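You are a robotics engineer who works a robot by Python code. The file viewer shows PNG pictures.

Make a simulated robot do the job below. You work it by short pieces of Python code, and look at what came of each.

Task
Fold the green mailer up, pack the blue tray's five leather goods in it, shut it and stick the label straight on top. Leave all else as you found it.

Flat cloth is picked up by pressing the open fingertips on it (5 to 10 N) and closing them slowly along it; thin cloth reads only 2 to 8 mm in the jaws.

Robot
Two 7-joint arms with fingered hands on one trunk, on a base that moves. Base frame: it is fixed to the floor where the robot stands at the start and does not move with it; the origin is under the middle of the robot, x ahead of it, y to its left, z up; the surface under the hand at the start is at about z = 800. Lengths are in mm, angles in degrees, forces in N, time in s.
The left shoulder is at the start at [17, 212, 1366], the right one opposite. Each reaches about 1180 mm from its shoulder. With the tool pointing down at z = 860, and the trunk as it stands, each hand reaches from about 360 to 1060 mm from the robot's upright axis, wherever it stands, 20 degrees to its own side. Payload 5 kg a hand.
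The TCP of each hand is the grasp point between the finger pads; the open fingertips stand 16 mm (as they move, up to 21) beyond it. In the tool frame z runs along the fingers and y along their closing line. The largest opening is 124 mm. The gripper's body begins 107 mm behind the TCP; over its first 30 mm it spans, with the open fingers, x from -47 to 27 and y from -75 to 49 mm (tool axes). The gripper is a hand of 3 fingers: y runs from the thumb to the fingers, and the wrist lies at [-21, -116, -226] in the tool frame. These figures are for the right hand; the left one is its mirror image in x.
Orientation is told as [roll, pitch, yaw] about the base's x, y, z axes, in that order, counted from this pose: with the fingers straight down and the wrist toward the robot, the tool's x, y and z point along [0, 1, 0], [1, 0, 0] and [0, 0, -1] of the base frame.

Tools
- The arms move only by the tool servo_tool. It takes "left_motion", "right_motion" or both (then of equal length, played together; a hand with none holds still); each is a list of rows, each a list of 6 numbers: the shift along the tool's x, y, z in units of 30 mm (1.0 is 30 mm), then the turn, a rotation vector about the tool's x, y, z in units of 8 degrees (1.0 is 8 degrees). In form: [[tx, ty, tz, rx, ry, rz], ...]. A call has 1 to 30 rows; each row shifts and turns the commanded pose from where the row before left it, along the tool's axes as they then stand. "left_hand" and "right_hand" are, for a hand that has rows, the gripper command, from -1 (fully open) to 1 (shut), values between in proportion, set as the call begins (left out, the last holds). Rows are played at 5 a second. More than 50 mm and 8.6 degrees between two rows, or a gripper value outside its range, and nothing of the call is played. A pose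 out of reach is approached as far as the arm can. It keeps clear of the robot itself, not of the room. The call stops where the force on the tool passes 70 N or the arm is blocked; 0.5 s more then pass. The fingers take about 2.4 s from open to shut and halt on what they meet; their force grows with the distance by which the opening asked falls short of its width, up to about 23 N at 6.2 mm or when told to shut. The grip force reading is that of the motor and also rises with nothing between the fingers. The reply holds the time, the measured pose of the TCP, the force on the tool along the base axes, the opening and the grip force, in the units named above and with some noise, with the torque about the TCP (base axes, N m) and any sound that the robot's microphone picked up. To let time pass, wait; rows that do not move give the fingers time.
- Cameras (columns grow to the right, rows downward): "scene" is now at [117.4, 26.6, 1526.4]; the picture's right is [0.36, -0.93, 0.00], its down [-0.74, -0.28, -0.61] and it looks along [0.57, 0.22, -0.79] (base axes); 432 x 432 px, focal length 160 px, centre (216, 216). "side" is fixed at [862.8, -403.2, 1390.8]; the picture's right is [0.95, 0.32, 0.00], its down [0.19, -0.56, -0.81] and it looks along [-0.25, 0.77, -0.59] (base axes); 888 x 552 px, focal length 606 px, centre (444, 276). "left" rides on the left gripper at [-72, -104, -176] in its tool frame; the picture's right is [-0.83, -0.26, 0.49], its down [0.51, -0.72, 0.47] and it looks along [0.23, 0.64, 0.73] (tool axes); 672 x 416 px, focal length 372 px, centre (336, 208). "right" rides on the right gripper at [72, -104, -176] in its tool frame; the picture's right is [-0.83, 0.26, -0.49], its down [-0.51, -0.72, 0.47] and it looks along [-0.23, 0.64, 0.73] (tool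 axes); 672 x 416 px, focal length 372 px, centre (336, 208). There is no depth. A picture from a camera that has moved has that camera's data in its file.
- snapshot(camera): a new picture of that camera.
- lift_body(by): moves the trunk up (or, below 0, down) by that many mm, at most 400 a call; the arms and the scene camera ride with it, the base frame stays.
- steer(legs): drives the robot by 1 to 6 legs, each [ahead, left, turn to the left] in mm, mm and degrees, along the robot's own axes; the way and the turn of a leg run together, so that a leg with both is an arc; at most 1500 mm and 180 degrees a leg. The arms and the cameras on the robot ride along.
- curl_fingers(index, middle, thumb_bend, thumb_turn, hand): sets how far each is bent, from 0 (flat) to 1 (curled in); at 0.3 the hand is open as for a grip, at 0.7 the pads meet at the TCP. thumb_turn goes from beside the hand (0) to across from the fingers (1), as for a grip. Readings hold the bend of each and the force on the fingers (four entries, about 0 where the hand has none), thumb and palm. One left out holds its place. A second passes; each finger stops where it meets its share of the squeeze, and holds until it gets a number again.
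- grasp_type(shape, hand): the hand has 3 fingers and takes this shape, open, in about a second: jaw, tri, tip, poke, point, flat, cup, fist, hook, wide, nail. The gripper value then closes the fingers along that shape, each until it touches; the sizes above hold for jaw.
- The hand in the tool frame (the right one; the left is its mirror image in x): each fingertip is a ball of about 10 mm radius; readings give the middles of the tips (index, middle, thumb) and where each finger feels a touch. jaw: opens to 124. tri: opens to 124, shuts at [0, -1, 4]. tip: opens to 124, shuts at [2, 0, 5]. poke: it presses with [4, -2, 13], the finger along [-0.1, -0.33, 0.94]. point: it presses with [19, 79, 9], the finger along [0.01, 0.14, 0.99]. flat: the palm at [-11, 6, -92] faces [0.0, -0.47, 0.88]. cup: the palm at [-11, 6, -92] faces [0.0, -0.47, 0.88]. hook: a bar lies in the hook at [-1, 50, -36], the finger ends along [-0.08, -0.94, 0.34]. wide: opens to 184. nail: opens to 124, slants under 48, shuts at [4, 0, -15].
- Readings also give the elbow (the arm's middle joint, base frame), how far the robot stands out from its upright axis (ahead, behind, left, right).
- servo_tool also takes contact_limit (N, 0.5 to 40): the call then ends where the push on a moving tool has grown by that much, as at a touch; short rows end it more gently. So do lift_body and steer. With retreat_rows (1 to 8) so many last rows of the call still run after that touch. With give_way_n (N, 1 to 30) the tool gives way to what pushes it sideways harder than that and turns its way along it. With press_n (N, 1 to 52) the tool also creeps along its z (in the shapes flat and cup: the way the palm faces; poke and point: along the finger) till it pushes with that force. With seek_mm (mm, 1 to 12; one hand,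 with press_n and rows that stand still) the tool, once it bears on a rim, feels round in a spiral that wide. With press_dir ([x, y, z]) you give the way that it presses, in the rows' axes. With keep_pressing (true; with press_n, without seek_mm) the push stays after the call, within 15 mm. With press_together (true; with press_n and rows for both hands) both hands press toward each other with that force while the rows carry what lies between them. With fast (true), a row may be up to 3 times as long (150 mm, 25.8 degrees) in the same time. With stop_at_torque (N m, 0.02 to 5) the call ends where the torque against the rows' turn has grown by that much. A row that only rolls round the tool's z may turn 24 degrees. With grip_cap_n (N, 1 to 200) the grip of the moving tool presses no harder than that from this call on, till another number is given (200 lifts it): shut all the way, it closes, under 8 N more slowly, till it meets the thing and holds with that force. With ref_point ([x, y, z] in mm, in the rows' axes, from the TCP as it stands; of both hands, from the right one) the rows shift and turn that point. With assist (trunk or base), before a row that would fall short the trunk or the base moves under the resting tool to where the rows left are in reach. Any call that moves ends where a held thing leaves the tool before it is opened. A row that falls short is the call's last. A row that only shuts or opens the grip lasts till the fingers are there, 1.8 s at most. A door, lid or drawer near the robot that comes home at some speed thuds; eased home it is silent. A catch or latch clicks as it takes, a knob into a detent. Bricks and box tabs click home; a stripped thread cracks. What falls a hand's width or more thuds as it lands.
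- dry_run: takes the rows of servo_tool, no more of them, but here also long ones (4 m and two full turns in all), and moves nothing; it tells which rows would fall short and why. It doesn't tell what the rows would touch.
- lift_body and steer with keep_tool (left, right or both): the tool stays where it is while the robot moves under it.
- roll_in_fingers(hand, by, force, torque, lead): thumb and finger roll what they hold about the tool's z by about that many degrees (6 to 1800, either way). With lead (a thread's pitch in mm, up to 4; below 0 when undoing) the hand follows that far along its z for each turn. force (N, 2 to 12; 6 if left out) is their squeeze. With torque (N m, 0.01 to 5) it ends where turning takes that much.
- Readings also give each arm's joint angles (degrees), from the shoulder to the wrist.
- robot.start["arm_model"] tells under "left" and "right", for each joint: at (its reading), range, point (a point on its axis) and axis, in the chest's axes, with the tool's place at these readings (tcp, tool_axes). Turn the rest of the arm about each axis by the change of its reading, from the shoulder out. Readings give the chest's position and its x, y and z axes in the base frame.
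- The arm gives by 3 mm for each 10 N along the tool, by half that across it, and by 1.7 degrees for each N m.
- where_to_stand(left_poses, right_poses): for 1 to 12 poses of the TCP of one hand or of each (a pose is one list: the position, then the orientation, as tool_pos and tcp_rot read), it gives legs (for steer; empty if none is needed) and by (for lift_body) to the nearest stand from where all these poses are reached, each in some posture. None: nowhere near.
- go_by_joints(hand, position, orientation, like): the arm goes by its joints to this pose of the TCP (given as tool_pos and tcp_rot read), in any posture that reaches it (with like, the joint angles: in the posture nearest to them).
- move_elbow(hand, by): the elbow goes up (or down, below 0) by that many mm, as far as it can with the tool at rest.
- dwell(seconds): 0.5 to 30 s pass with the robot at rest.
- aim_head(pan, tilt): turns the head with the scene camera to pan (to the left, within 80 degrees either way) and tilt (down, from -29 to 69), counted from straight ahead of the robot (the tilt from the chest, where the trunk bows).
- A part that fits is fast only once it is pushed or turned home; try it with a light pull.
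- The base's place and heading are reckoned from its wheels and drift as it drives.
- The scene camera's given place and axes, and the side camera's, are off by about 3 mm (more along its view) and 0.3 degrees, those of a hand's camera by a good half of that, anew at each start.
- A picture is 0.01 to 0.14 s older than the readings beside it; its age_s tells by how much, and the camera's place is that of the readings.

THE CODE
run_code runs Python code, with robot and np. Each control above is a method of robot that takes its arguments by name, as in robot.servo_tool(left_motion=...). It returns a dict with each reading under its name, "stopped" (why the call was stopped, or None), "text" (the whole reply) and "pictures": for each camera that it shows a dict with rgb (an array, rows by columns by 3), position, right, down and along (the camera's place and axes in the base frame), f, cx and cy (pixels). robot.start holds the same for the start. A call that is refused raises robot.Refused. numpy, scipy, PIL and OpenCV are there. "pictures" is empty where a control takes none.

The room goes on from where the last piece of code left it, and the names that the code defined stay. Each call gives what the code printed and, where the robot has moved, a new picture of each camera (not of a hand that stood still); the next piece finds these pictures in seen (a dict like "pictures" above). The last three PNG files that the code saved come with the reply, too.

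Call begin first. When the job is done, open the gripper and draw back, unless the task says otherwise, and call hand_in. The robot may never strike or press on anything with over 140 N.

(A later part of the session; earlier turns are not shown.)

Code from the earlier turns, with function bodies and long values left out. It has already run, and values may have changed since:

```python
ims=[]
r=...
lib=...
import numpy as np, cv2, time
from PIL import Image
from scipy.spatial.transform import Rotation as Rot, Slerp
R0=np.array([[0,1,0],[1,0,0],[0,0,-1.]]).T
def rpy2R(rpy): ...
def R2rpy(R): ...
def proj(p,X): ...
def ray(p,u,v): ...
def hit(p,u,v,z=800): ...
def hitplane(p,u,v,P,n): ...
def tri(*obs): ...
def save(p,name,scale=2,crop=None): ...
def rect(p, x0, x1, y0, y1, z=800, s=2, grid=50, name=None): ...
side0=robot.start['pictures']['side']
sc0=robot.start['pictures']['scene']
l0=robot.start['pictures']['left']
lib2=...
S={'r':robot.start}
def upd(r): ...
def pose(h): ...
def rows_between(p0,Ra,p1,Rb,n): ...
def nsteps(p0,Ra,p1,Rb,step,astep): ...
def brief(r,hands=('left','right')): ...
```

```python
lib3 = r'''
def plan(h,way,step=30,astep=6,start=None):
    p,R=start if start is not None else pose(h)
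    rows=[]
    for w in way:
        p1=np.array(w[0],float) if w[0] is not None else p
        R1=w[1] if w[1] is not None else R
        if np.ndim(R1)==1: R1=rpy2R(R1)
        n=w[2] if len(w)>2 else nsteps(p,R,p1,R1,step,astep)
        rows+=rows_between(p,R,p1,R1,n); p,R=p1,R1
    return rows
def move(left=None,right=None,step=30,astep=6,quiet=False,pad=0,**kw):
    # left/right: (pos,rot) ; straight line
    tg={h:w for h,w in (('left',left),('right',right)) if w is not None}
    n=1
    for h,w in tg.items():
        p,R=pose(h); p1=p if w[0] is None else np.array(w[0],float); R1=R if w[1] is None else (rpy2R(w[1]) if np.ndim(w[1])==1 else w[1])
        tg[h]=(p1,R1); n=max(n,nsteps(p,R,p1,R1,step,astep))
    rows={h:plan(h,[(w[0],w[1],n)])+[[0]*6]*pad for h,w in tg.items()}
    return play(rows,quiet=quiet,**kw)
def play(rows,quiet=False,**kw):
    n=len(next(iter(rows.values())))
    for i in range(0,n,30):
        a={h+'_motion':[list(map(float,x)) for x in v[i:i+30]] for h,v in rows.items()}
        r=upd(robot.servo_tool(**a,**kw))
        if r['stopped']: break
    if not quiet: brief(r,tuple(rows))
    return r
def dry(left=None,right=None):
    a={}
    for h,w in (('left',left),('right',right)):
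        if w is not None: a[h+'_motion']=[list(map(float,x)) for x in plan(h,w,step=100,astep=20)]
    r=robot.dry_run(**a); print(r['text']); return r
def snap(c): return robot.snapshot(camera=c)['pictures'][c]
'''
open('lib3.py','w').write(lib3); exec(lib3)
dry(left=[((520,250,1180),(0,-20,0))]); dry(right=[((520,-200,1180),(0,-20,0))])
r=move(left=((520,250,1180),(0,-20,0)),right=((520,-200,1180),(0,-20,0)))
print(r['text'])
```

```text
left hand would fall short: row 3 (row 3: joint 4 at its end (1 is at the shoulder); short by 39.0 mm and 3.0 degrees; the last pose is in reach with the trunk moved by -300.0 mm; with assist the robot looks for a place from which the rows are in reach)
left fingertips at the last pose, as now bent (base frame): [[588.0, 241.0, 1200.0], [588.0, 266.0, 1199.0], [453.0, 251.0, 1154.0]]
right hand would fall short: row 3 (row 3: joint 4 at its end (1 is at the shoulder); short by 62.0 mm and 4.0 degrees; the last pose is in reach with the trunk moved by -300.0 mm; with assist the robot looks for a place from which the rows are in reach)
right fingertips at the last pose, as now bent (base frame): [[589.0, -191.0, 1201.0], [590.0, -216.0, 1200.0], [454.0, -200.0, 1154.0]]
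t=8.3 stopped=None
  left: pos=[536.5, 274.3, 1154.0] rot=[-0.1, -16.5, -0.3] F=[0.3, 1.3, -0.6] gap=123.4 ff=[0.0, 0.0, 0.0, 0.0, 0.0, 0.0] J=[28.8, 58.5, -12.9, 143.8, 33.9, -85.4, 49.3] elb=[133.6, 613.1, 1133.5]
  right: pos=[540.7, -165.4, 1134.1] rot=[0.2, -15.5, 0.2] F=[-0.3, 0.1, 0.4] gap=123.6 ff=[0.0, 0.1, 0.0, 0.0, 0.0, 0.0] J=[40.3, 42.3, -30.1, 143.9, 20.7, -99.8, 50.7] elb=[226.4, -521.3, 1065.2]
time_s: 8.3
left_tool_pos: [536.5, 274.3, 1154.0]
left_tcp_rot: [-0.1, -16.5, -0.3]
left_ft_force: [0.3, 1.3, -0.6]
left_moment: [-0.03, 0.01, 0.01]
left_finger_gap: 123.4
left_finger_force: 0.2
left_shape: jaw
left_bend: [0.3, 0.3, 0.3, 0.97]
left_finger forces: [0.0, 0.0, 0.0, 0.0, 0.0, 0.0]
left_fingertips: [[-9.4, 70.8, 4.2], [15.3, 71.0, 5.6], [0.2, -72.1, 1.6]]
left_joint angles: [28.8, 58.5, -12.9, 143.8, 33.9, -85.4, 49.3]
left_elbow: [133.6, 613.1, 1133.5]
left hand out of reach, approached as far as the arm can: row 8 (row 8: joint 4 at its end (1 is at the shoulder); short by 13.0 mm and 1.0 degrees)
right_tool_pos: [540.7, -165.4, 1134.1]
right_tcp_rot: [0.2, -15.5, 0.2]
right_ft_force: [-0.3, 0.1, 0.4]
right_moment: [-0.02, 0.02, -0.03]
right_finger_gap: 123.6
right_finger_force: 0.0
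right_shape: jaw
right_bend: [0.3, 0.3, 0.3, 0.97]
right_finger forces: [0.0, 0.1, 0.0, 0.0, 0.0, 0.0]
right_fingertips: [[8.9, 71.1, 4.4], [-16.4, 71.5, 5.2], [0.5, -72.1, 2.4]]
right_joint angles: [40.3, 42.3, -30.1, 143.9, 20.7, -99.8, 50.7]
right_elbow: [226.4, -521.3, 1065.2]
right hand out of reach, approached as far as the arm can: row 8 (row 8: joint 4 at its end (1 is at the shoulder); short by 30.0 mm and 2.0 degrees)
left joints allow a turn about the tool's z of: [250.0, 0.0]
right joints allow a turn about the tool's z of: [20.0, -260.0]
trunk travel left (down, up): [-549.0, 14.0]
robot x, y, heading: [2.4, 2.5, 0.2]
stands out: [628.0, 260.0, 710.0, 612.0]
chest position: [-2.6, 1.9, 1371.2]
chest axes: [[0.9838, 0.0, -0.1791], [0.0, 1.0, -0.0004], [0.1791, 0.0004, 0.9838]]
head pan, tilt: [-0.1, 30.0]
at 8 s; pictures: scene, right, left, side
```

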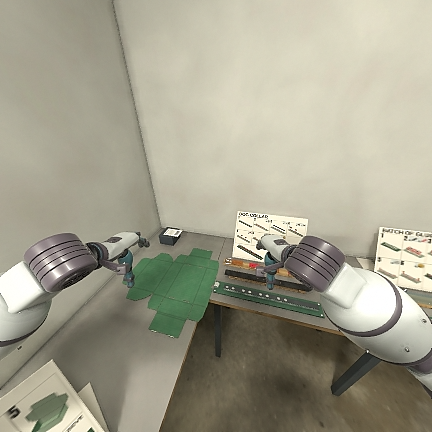

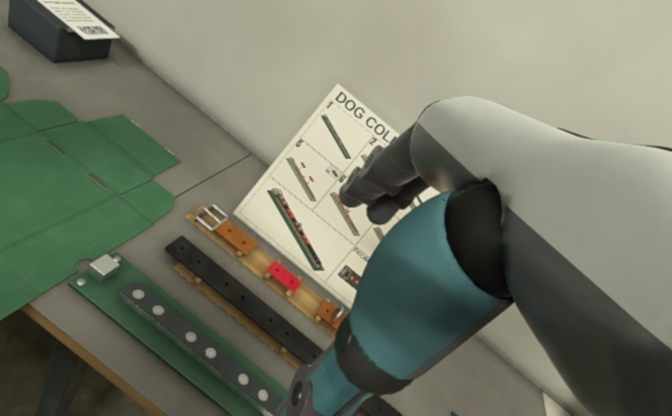

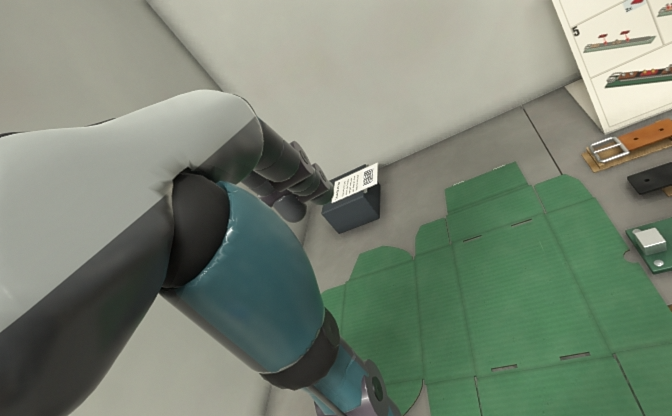

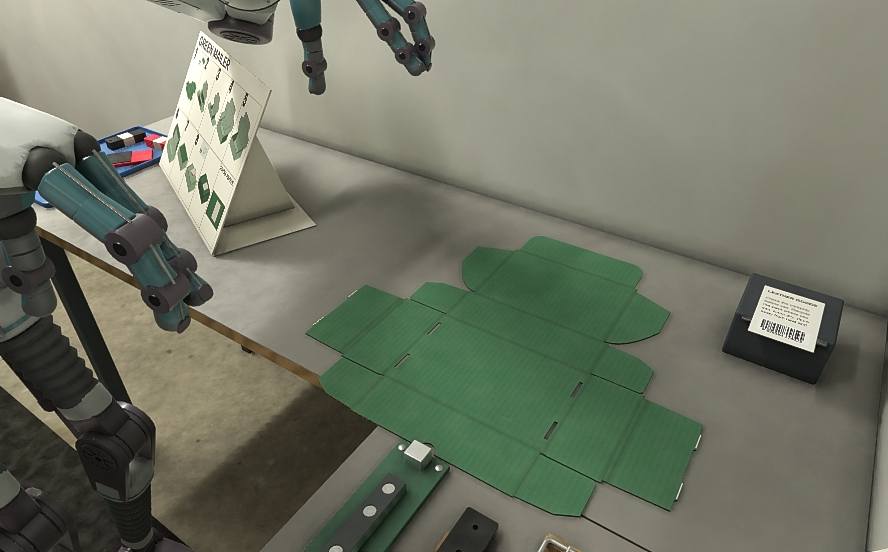

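```python
side1=seen['side']
print(hit(side1,125,160,810))
r=upd(robot.steer(legs=[[-100,-420,0]]))
print(r['stopped'],r['robot x, y, heading'])
if not r['stopped']:
    r=upd(robot.steer(legs=[[0,0,80]]))
    print(r['stopped'],r['robot x, y, heading'])
r=upd(robot.aim_head(pan=0,tilt=35))
brief(r)
save(snap('scene'),'a.png',3)
```

```text
[-195.55748787  546.40769926  810.        ]
None [-97.7, -408.5, 0.2]
None [-96.7, -411.7, 77.4]
t=28.7 stopped=None
  left: pos=[-244.4, 172.7, 1154.6] rot=[-0.1, -16.5, 77.0] F=[0.2, -0.1, 0.1] gap=123.4 ff=[0.0, 0.1, 0.1, 0.0, 0.1, 0.1] J=[28.9, 58.5, -12.9, 143.8, 33.9, -85.4, 49.2] elb=[-666.7, -148.4, 1135.8]
  right: pos=[183.7, 79.6, 1134.2] rot=[0.2, -15.5, 77.4] F=[-0.8, 0.1, 0.4] gap=123.6 ff=[0.0, 0.1, 0.1, 0.0, 0.0, 0.0] J=[40.3, 42.3, -30.0, 143.9, 20.8, -99.7, 50.7] elb=[463.6, -305.4, 1064.8]
at 29 s; pictures: scene, right, left, side, a.png
```

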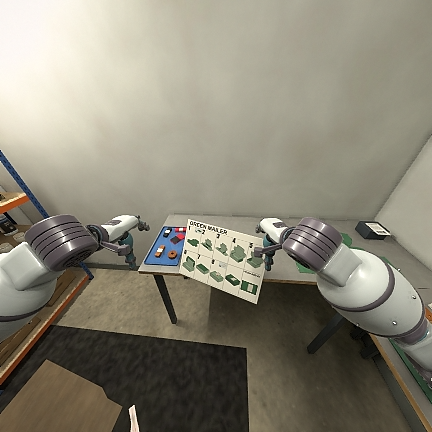

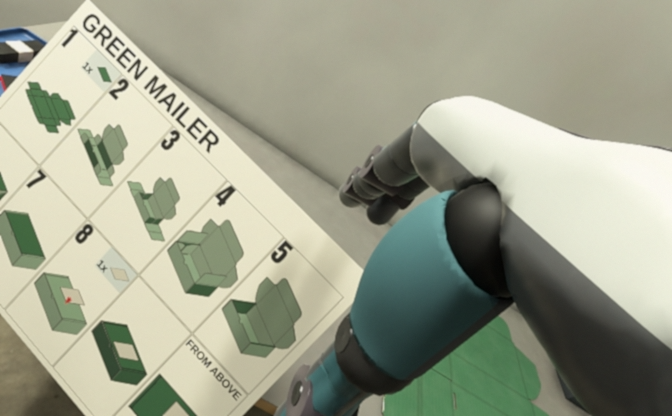

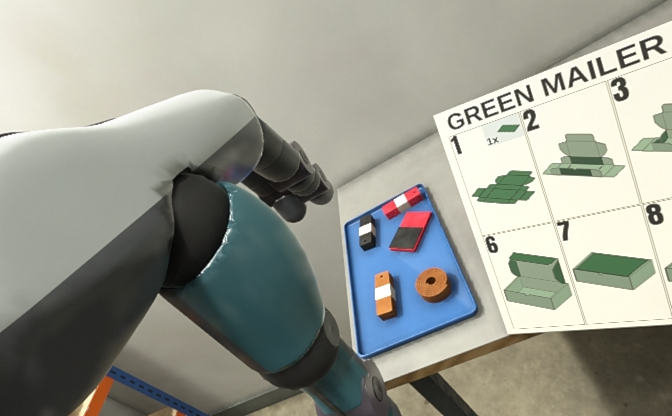

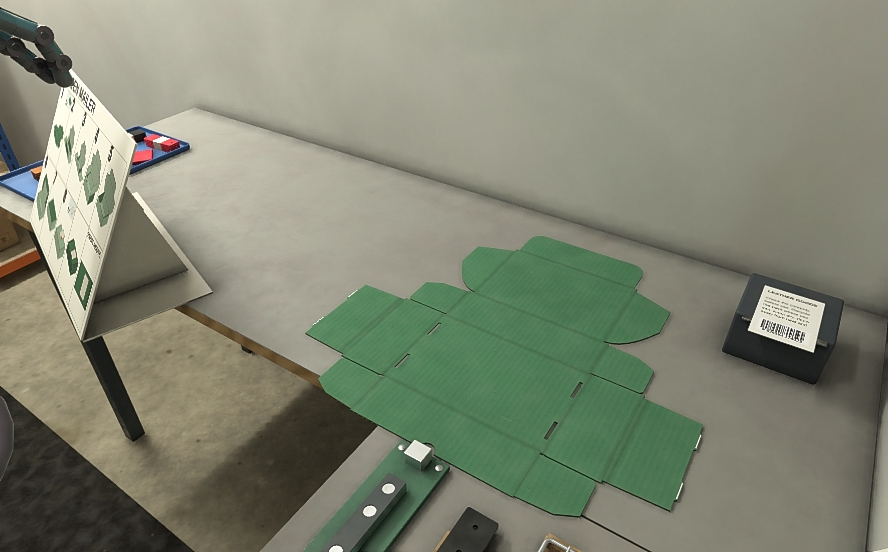

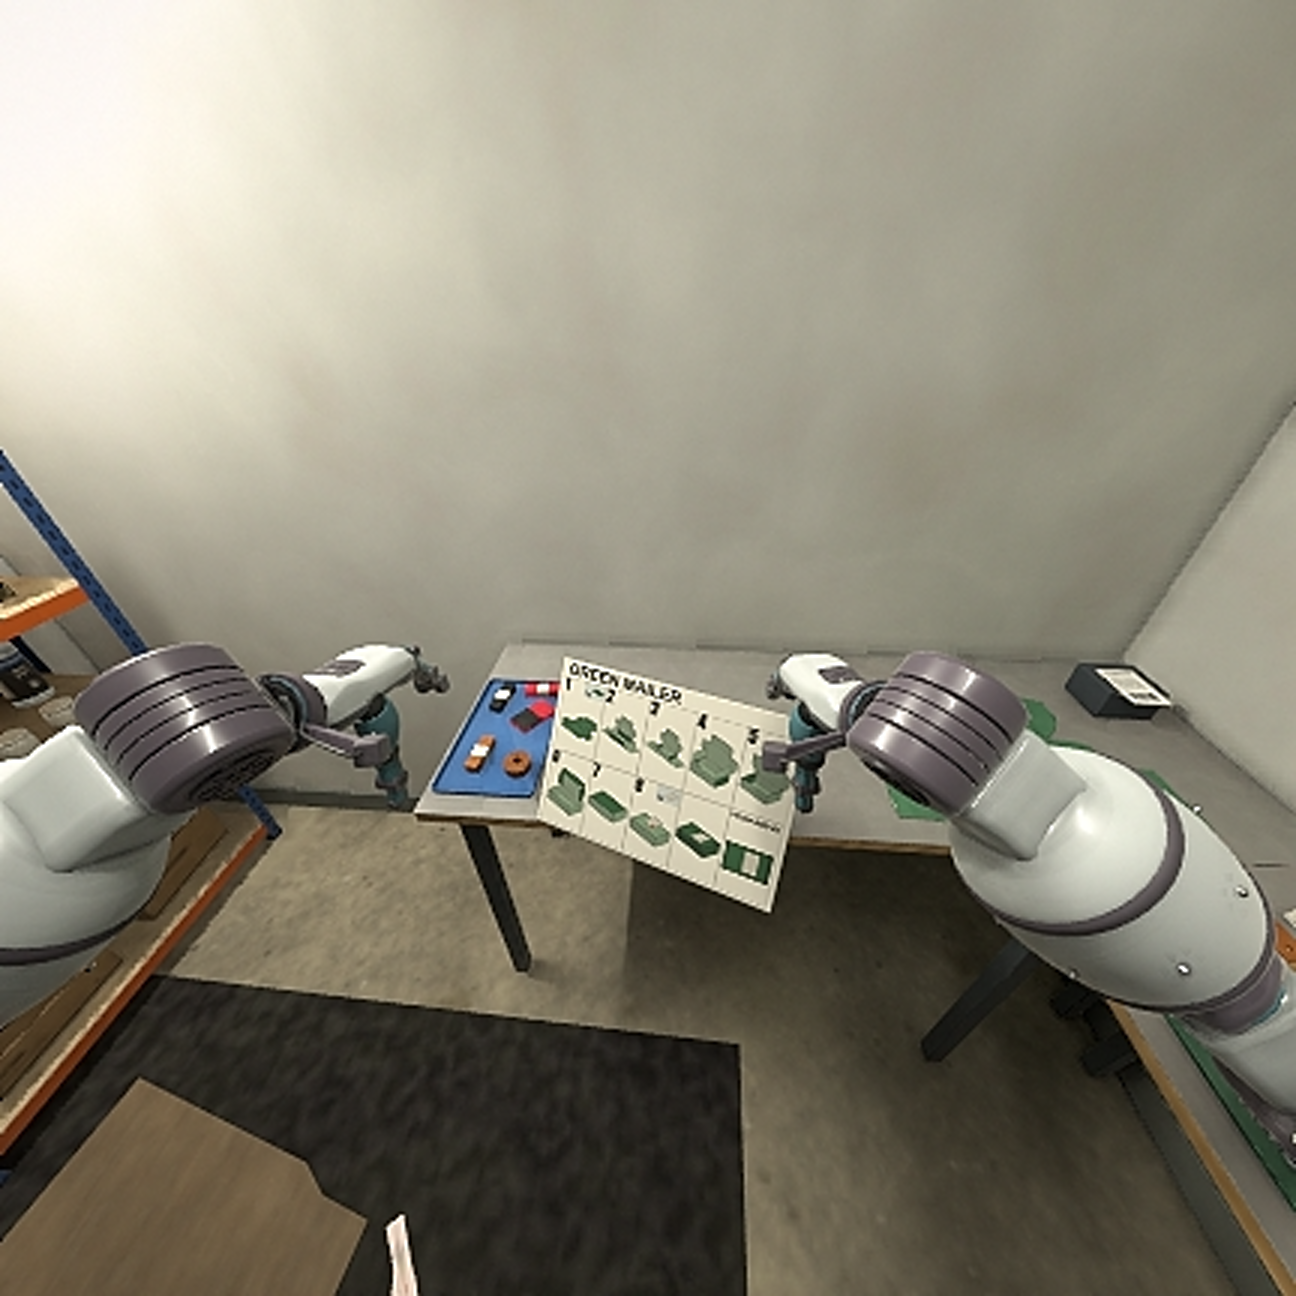

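```python
side2=seen['side']; sc2=seen['scene']; l2=seen['left']; r2=seen['right']
print(side1['position'],side2['position'],side2['along'])
save(side1,'a.png',4,crop=(0,0,350,360)); save(side2,'b.png',4,crop=(0,0,350,360)); save(r2,'c.png',2.5)
```

```text
[ 862.8 -403.2 1390.8] [ 862.8 -403.1 1390.8] [-0.2549  0.7676 -0.5881]
at 29 s; pictures: a.png, b.png, c.png
```

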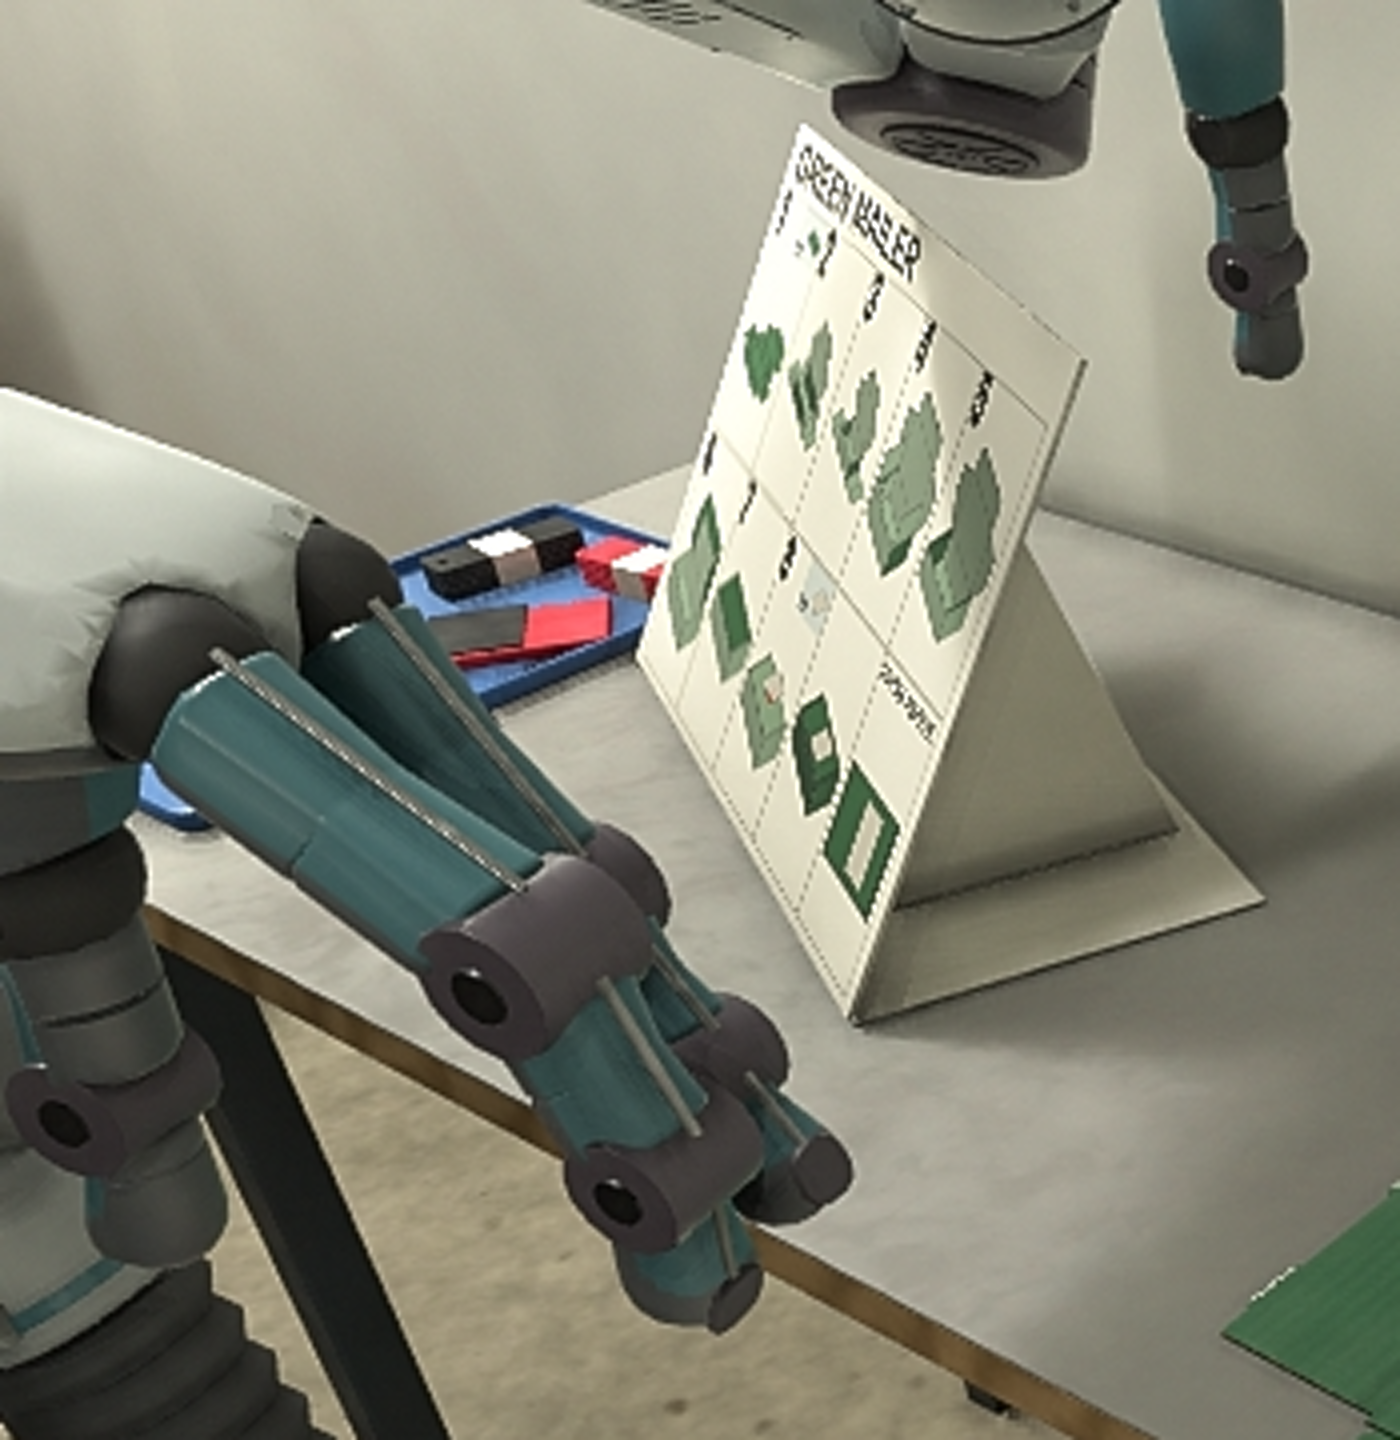

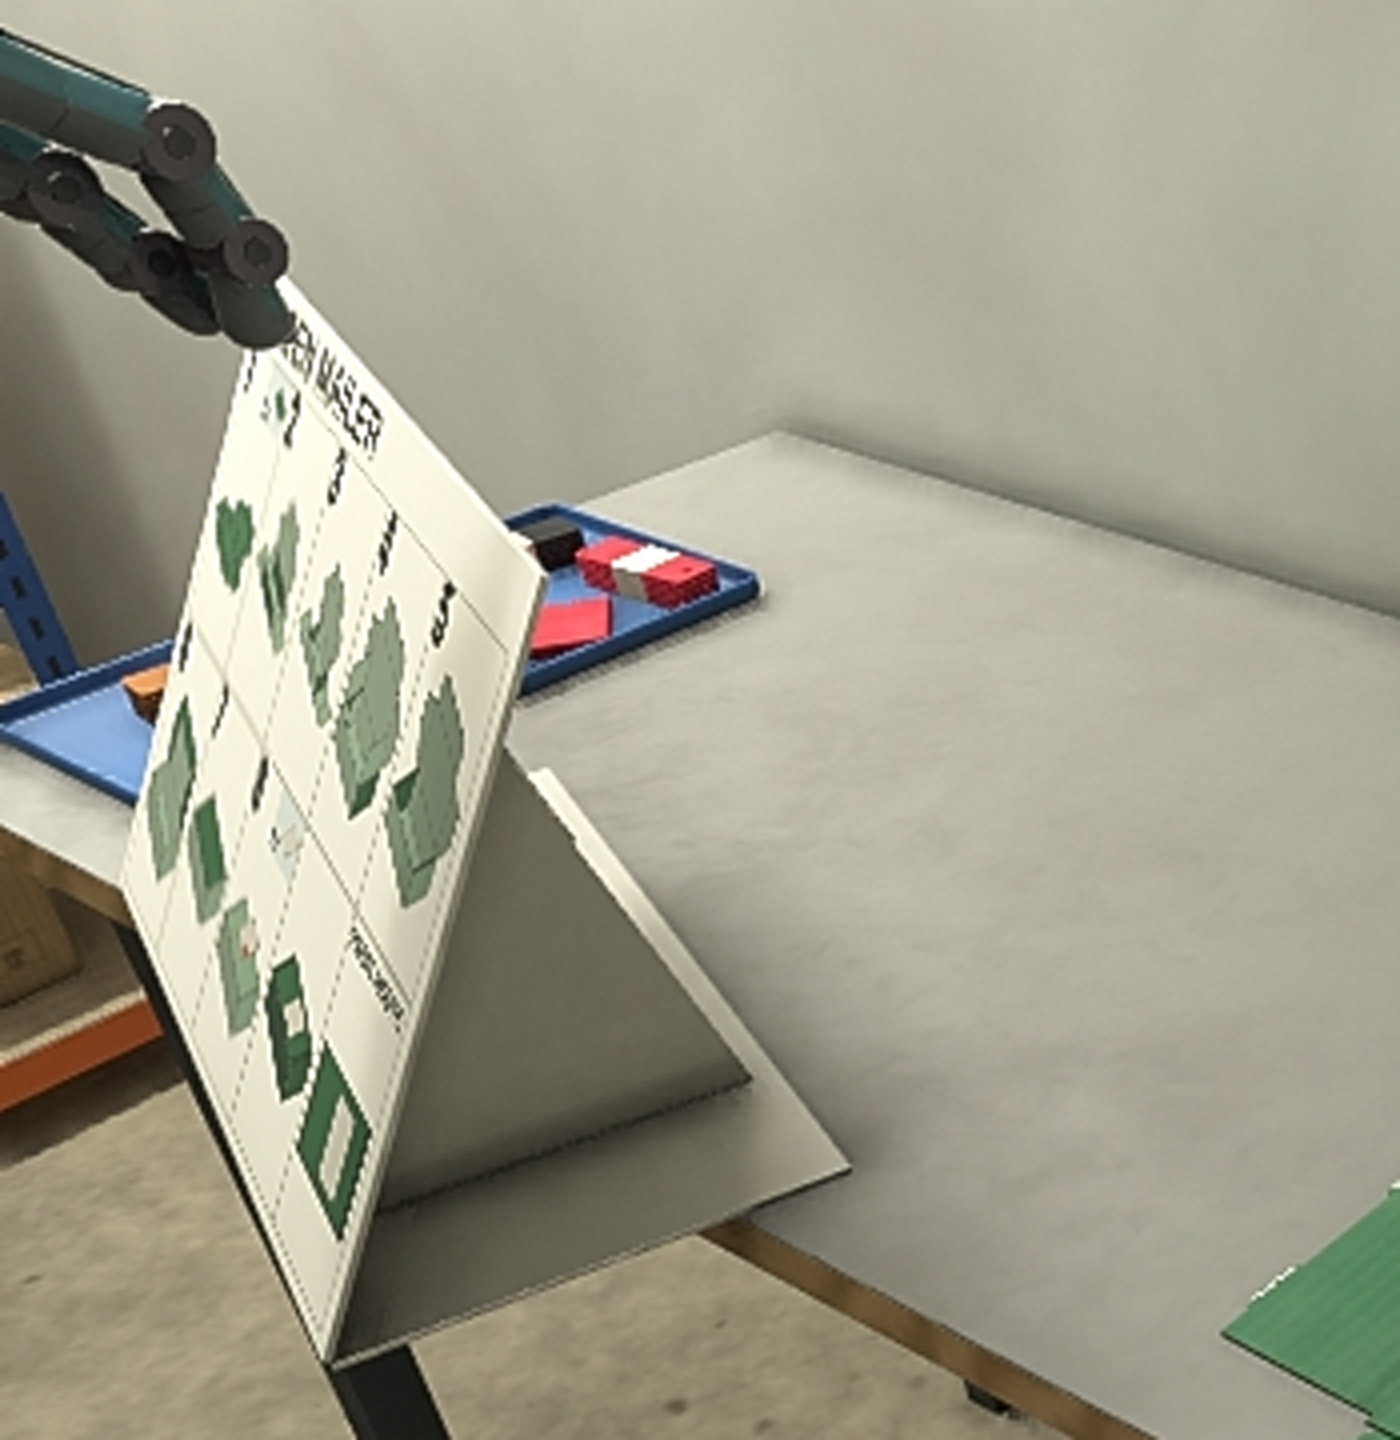

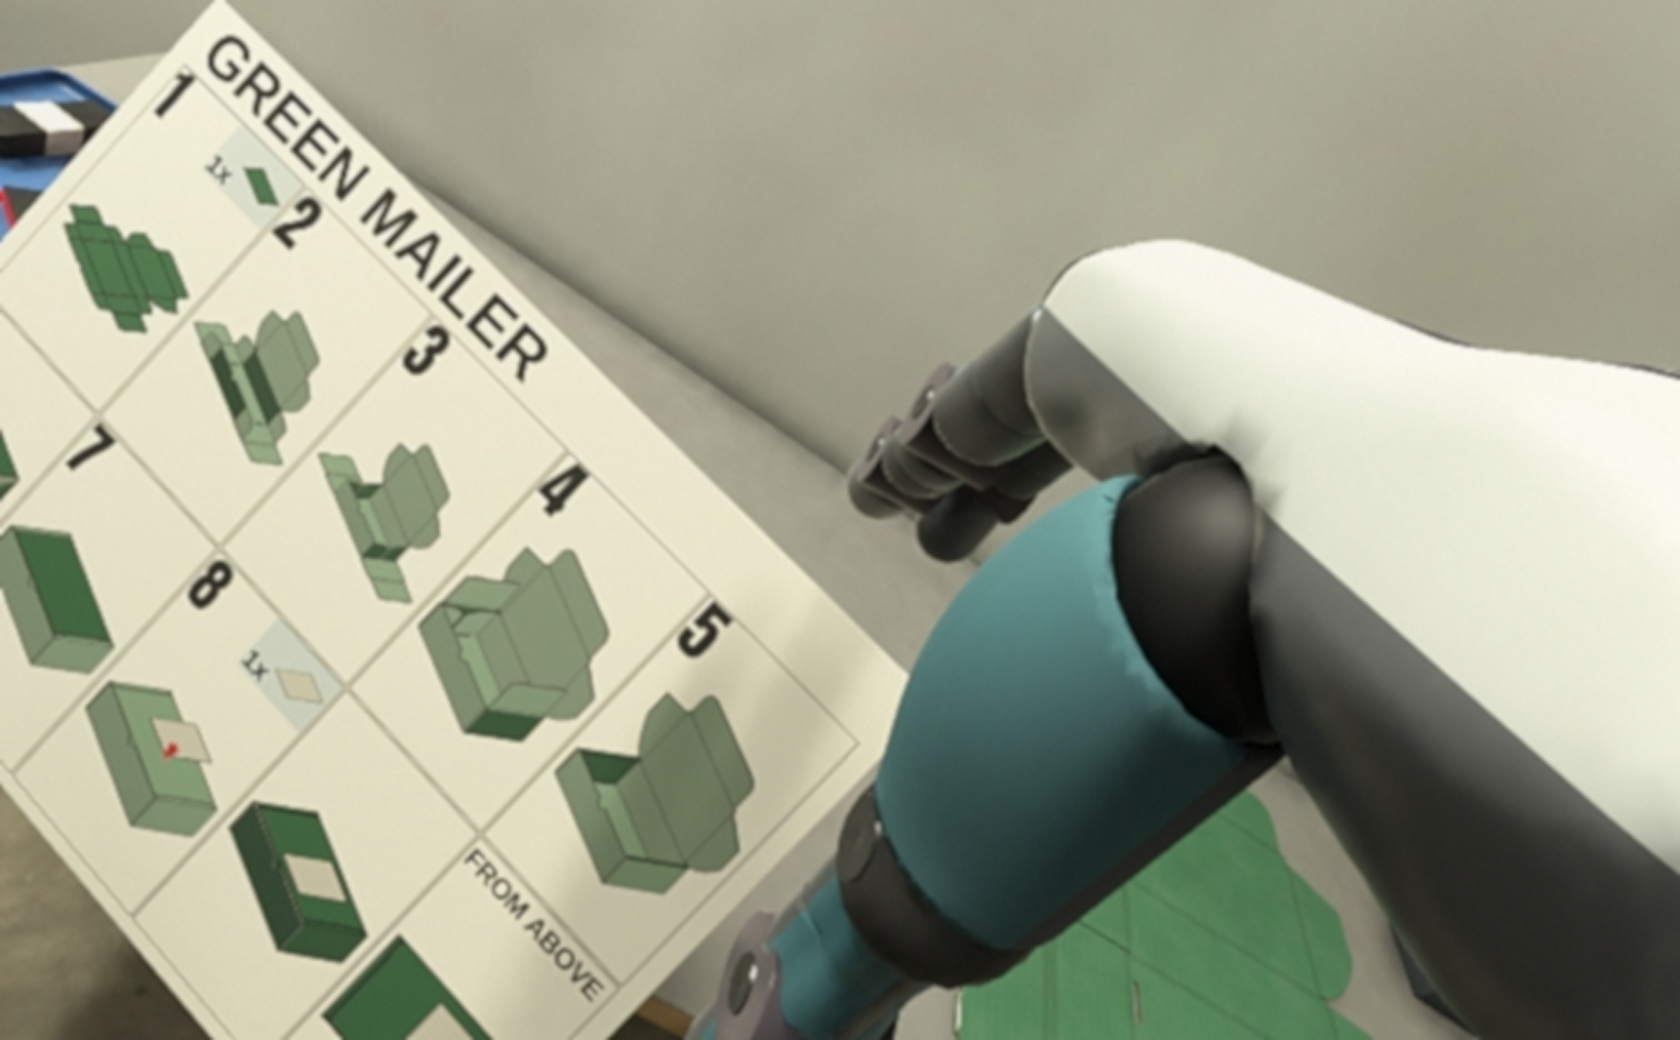

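```python
old={'BL':(637,660),'BR':(853,1024),'FR':(1266,901),'TL':(803,123),'TR':(1083,359)}
new={'BL':(121,888),'BR':(330,1367),'FR':(852,1170),'FL':(546,769),'TL':(285,280),'TR':(545,574)}
O={};N={}
for k in ['BL','BR','FR']:
    O[k]=hit(side1,old[k][0]/4,old[k][1]/4,801); N[k]=hit(side2,new[k][0]/4,new[k][1]/4,801)
    print(k,O[k].round(),N[k].round(),(N[k]-O[k]).round())
print('FL',hit(side2,546/4,769/4,802))
print('TL',tri((side2,285/4,280/4),(l2,433,115)), tri((side2,285/4,280/4),(r2,87,-1)))
print('TL hand cams',tri((r2,87,-1),(l2,433,115)))
print('BL',tri((side2,121/4,888/4),(l2,507,334)), hit(l2,507,334,801))
for zt in (1055,1063):
    print(zt,[hit(side1,old[k][0]/4,old[k][1]/4,zt).round() for k in ('TL','TR')],[hit(side2,new[k][0]/4,new[k][1]/4,zt).round() for k in ('TL','TR')])
for D in (O,N): d=D['BR']-D['BL']; print(np.linalg.norm(d),np.degrees(np.arctan2(d[1],d[0])))
print(S['r']['text'])
```

```text
BL [-122.  564.  801.] [-188.  285.  801.] [ -66. -279.    0.]
BR [209. 297. 801.] [164.  50. 801.] [ -45. -247.    0.]
FR [330. 445. 801.] [272. 208. 801.] [ -58. -236.    0.]
FL [-78.80250671 443.3457904  802.        ]
TL (array([ -69.29306528,  389.77260407, 1072.13821488]), [6.264394034789299, 6.264394034789465]) (array([ -52.59203753,  374.20778782, 1076.24446931]), [4.113534491445823, 4.1135344914459635])
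TL hand cams (array([ -62.57628333,  409.58814381, 1066.25524917]), [1.6455995901150744, 1.645599590115365])
BL (array([-157.05157442,  272.65971904,  820.81406319]), [7.528557044040478, 7.528557044040455]) [-152.46838983  292.43116822  801.        ]
1055 [array([ -52.,  712., 1055.]), array([ 286.,  436., 1055.])] [array([-103.,  415., 1055.]), array([ 228.,  192., 1055.])]
1063 [array([ -30.,  686., 1063.]), array([ 300.,  416., 1063.])] [array([ -80.,  396., 1063.]), array([ 244.,  178., 1063.])]
425.62941899083484 -38.9701317256649
423.01142665460617 -33.777546334402615
time_s: 28.7
left_tool_pos: [-244.4, 172.7, 1154.6]
left_tcp_rot: [-0.1, -16.5, 77.0]
left_ft_force: [0.2, -0.1, 0.1]
left_moment: [-0.01, -0.01, 0.0]
left_finger_gap: 123.4
left_finger_force: 0.0
left_shape: jaw
left_bend: [0.3, 0.3, 0.3, 0.97]
left_finger forces: [0.0, 0.1, 0.1, 0.0, 0.1, 0.1]
left_fingertips: [[-9.4, 70.8, 4.2], [15.3, 71.0, 5.6], [0.2, -72.1, 1.6]]
left_joint angles: [28.9, 58.5, -12.9, 143.8, 33.9, -85.4, 49.2]
left_elbow: [-666.7, -148.4, 1135.8]
right_tool_pos: [183.7, 79.6, 1134.2]
right_tcp_rot: [0.2, -15.5, 77.4]
right_ft_force: [-0.8, 0.1, 0.4]
right_moment: [0.0, 0.01, 0.01]
right_finger_gap: 123.6
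right_finger_force: 0.0
right_shape: jaw
right_bend: [0.3, 0.3, 0.3, 0.97]
right_finger forces: [0.0, 0.1, 0.1, 0.0, 0.0, 0.0]
right_fingertips: [[8.9, 71.1, 4.4], [-16.4, 71.5, 5.2], [0.5, -72.1, 2.4]]
right_joint angles: [40.3, 42.3, -30.0, 143.9, 20.8, -99.7, 50.7]
right_elbow: [463.6, -305.4, 1064.8]
trunk travel left (down, up): [-549.0, 14.0]
robot x, y, heading: [-96.7, -411.7, 77.4]
stands out: [627.0, 260.0, 710.0, 613.0]
chest position: [-96.5, -413.2, 1370.0]
chest axes: [[0.2164, 0.9599, -0.1783], [-0.9755, 0.22, 0.0], [0.0392, 0.174, 0.984]]
head pan, tilt: [-0.1, 35.1]
at 29 s; pictures: none, as the robot has not moved
```

```python
print('scene BL',hit(sc2,540/3,820/3,801),'BR',hit(sc2,771/3,912/3,801),'TL',hit(sc2,565/3,657/3,1061))
print('left cam top edge', hit(l2,433,115,1061),hit(l2,671,21,1061))
print('right cam top edge', hit(r2,87,-1,1061),hit(r2,905/2.5,672/2.5,1061))
print('left cam bottom edge',hit(l2,507,334,801),hit(l2,671,325,801))
a=rect(sc2,-600,1200,-200,900,z=801,s=0.8,grid=100); b=rect(side2,-600,1200,-200,900,z=801,s=0.8,grid=100)
Image.fromarray(np.vstack([a,b])).save('a.png')
```

```text
scene BL [-138.12381384  282.09536171  801.        ] BR [198.04771588  40.03934819 801.        ] TL [ -57.40731294  407.98072912 1061.        ]
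left cam top edge [ -58.04806981  422.22489383 1061.        ] [ 127.08856703  283.63256478 1061.        ]
right cam top edge [ -65.4125062   417.09765206 1061.        ] [ 267.46114922  176.06707277 1061.        ]
left cam bottom edge [-152.46838983  292.43116822  801.        ] [-16.59207974 191.60458186 801.        ]
at 29 s; pictures: a.png
```

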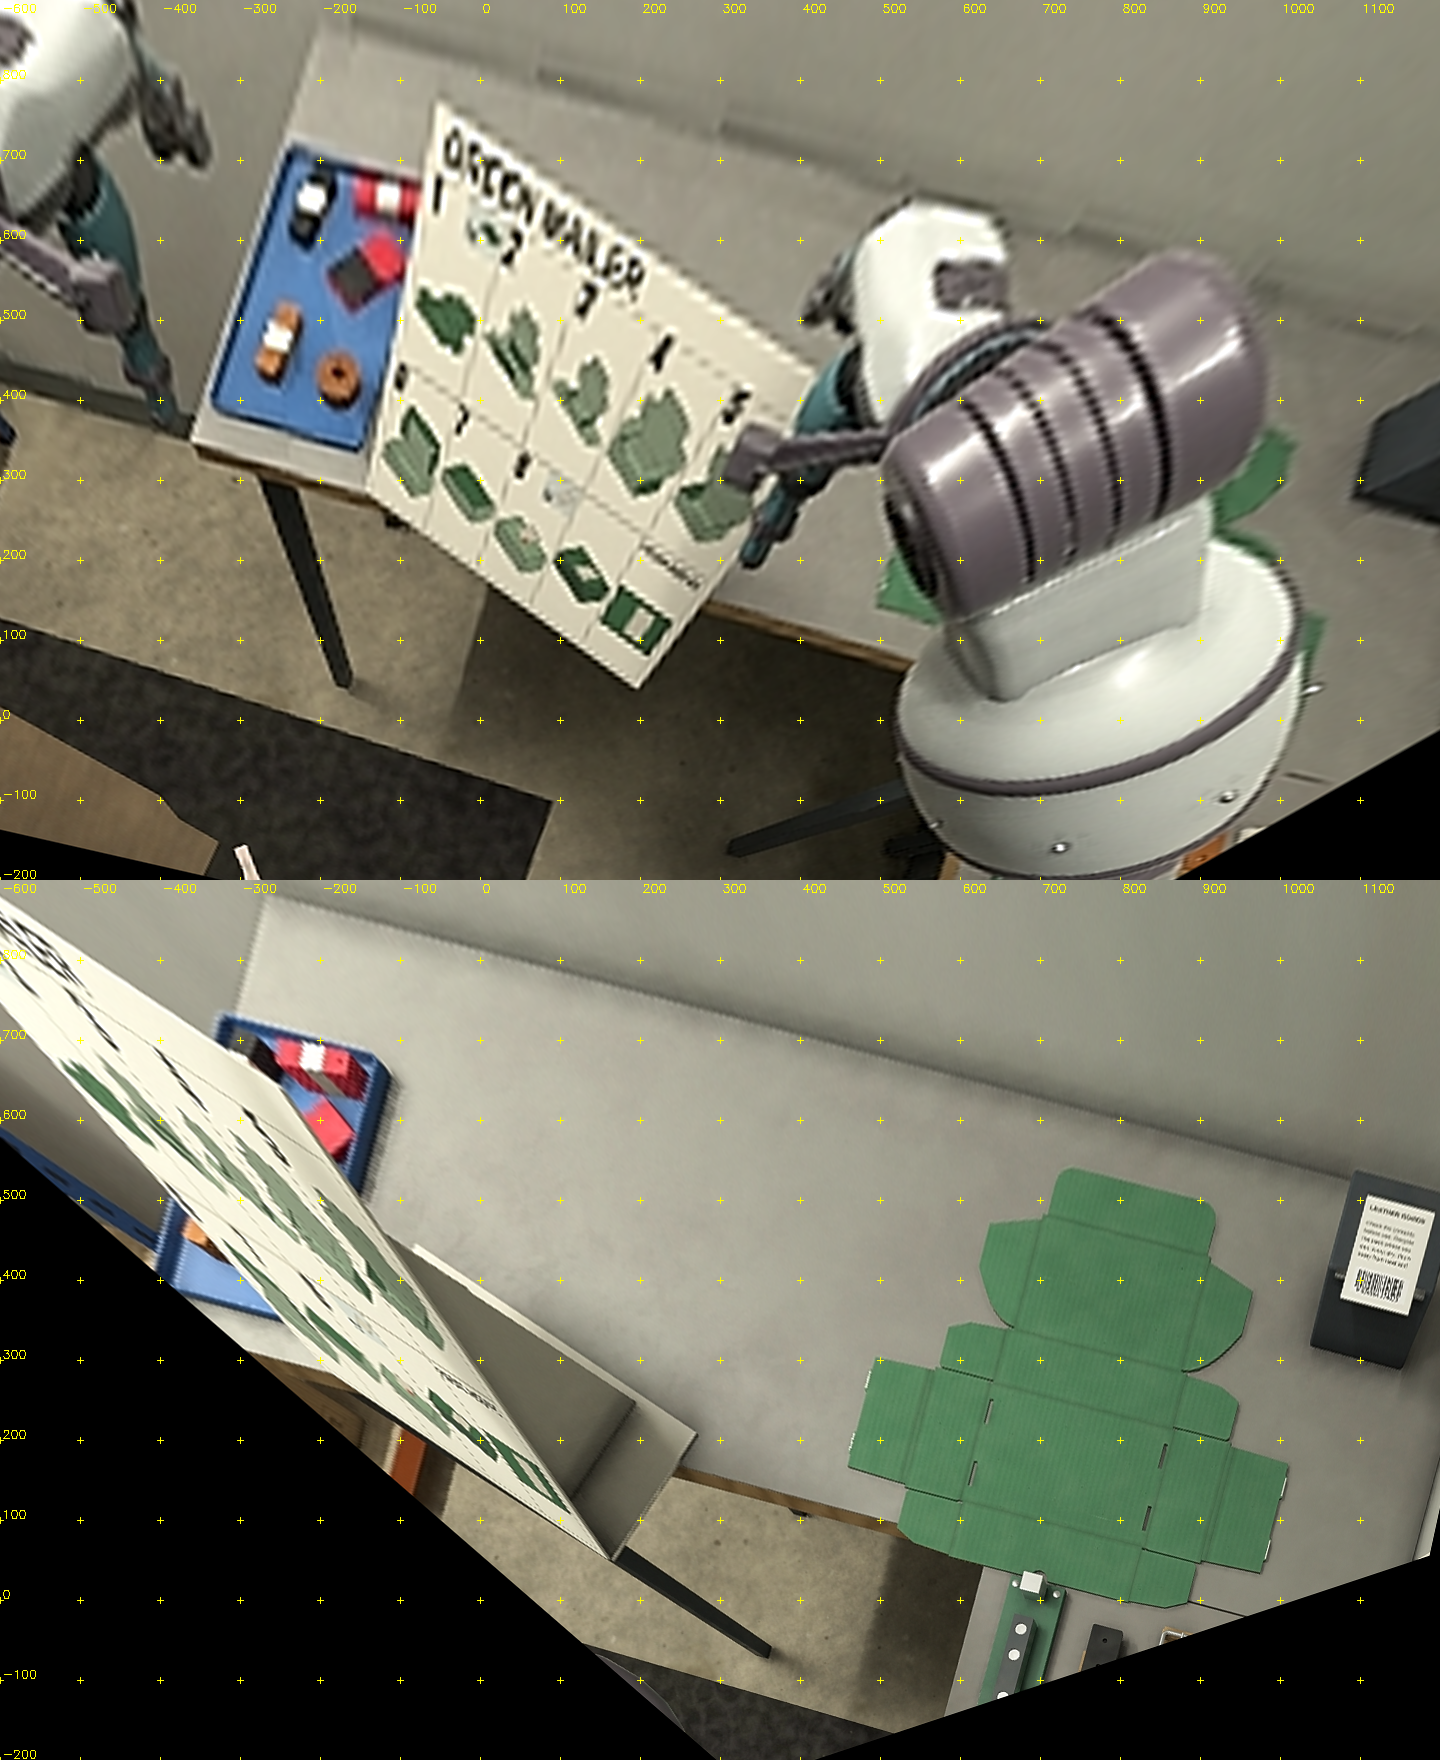

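```python
Rg=rpy2R((0,30,54)); top=np.array([110,288,1063.])
pre=top-Rg[:,2]*60; g=top+Rg[:,2]*30
print(pre,g)
dry(right=[((190,200,1160),(0,0,70)),(pre,Rg),(g,Rg),(g+[66,252,0],Rg)])
rr=robot.where_to_stand(right_poses=[[*map(float,g),0,30,54],[*map(float,g+[66,252,0]),0,30,49]]); print(rr['text'])
```

```text
[ 127.63355757  312.27050983 1114.96152423] [ 101.18322122  275.86474508 1037.01923789]
right hand would fall short: row 8 (row 8: the arm is stretched; short by 53.0 mm and 0.0 degrees; the last pose is in reach with the trunk moved by -100.0 mm; with assist the robot looks for a place from which the rows are in reach)
right fingertips at the last pose, as now bent (base frame): [[194.0, 582.0, 998.0], [215.0, 567.0, 996.0], [129.0, 477.0, 1071.0]]
legs: [[225.0, 75.0, 0.0]]
by: 0.0
at 29 s; pictures: scene, side
```

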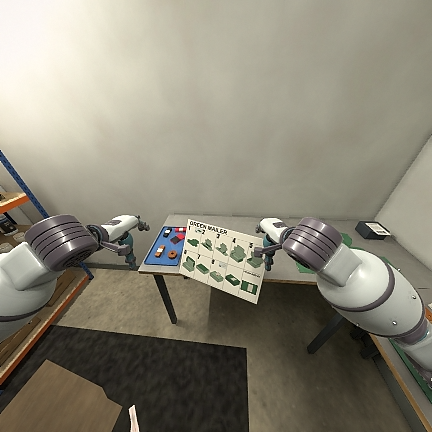

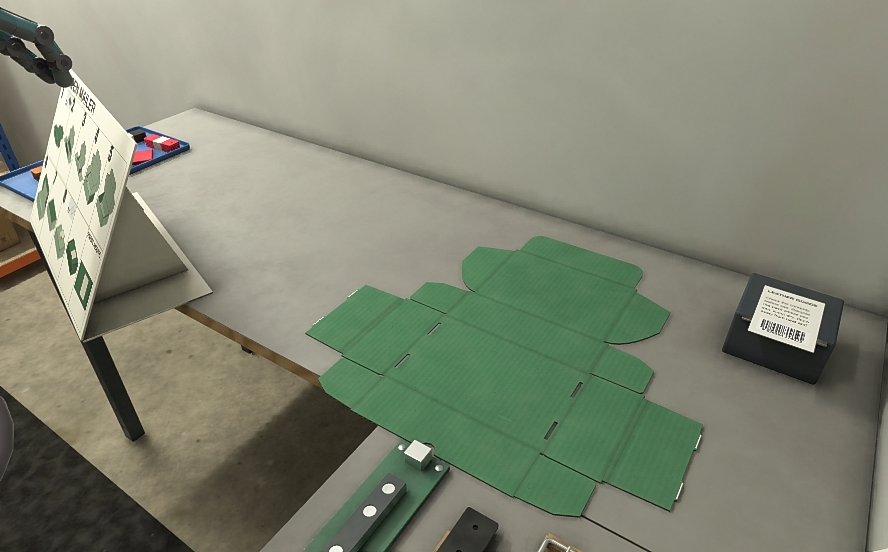

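```python
r=move(right=((185,230,1170),(0,5,68)))
r=move(right=(pre+[0,0,15],Rg))
r=upd(robot.steer(legs=[[170,0,0]],keep_tool='right')); brief(r); print(r['robot x, y, heading'])
```

```text
t=31.1 stopped=None
  right: pos=[185.2, 228.6, 1170.9] rot=[-0.3, 4.8, 68.0] F=[-0.2, -0.3, 0.3] gap=123.7 ff=[0.0, 0.0, 0.0, 0.0, 0.0, 0.0] J=[69.1, 33.7, -44.4, 111.4, 40.6, -108.5, 57.0] elb=[434.5, -138.9, 1178.4]
t=33.3 stopped=None
  right: pos=[129.0, 314.9, 1128.7] rot=[0.1, 30.4, 54.1] F=[1.2, 0.7, 0.5] gap=123.7 ff=[0.0, 0.0, 0.0, 0.1, 0.1, 0.0] J=[83.9, 24.0, -61.1, 79.1, 63.7, -105.6, 69.3] elb=[374.9, -50.3, 1258.2]
t=37.7 stopped=None
  left: pos=[-209.5, 337.0, 1154.9] rot=[-0.1, -16.7, 77.3] F=[0.5, 0.1, -0.5] gap=123.4 ff=[0.0, 0.0, 0.0, 0.0, 0.1, 0.0] J=[28.9, 58.5, -12.9, 143.8, 33.9, -85.4, 49.2] elb=[-632.4, 16.2, 1132.7]
  right: pos=[126.4, 314.4, 1128.2] rot=[0.0, 30.3, 54.4] F=[-0.5, 0.3, 0.2] gap=123.7 ff=[0.0, 0.0, 0.0, 0.0, 0.0, 0.0] J=[76.9, 33.8, -58.5, 109.8, 69.4, -112.6, 88.2] elb=[466.4, 50.1, 1219.5]
[-62.7, -244.3, 77.2]
at 38 s; pictures: scene, right, left, side
```

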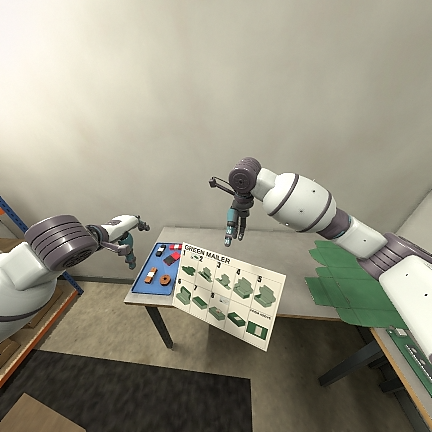

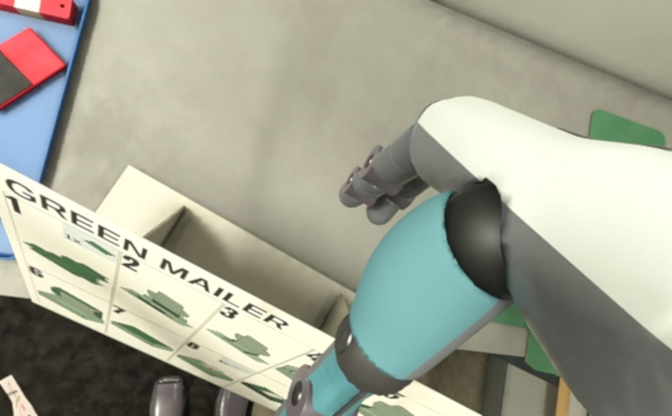

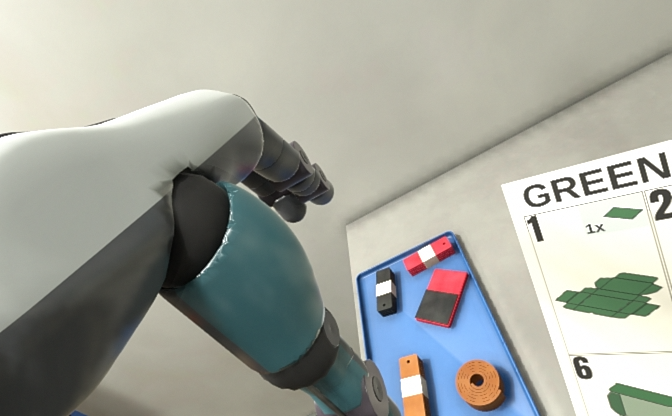

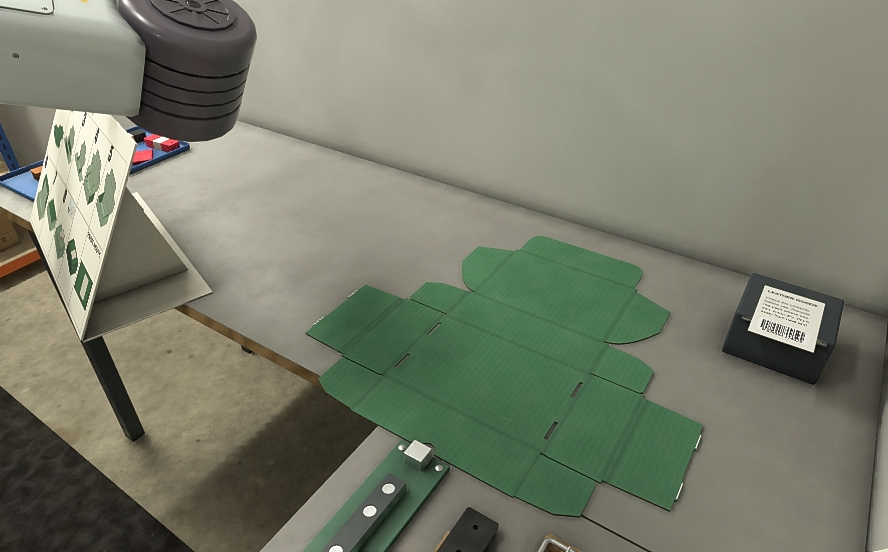

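```python
r3=seen['right']; l3=seen['left']; sc3=seen['scene']
print('TL',tri((l3,501,184),(l2,433,115),(r2,87,-1)))
print('TL',tri((l3,501,184),(sc3,183.5,242)))
for z in (1058,1063,1068):
    print(z,hit(r3,0,161,z).round(),hit(r3,325,332,z).round(),hit(r3,478,415,z).round(),hit(l3,501,184,z).round(),hit(l3,671,141,z).round())
print('bottom',hit(r3,32,302,801),hit(r3,275,410,801))
save(r3,'a.png',2.5)
```

```text
TL (array([ -62.61576558,  412.62159213, 1065.58881751]), [1.6555960463929735, 1.3669181844832672, 2.515030259281867])
TL (array([ -57.42224518,  422.85183842, 1052.79665498]), [3.815530785723708, 3.815530785723703])
1058 [ -58.  410. 1058.] [ 134.  269. 1058.] [ 260.  175. 1058.] [ -59.  423. 1058.] [  33.  353. 1058.]
1063 [ -56.  409. 1063.] [ 133.  271. 1063.] [ 257.  178. 1063.] [ -61.  418. 1063.] [  29.  349. 1063.]
1068 [ -54.  408. 1068.] [ 131.  272. 1068.] [ 253.  181. 1068.] [ -63.  412. 1068.] [  25.  346. 1068.]
bottom [-156.10888502  288.82076492  801.        ] [113.81783626  93.63081004 801.        ]
at 38 s; pictures: a.png
```

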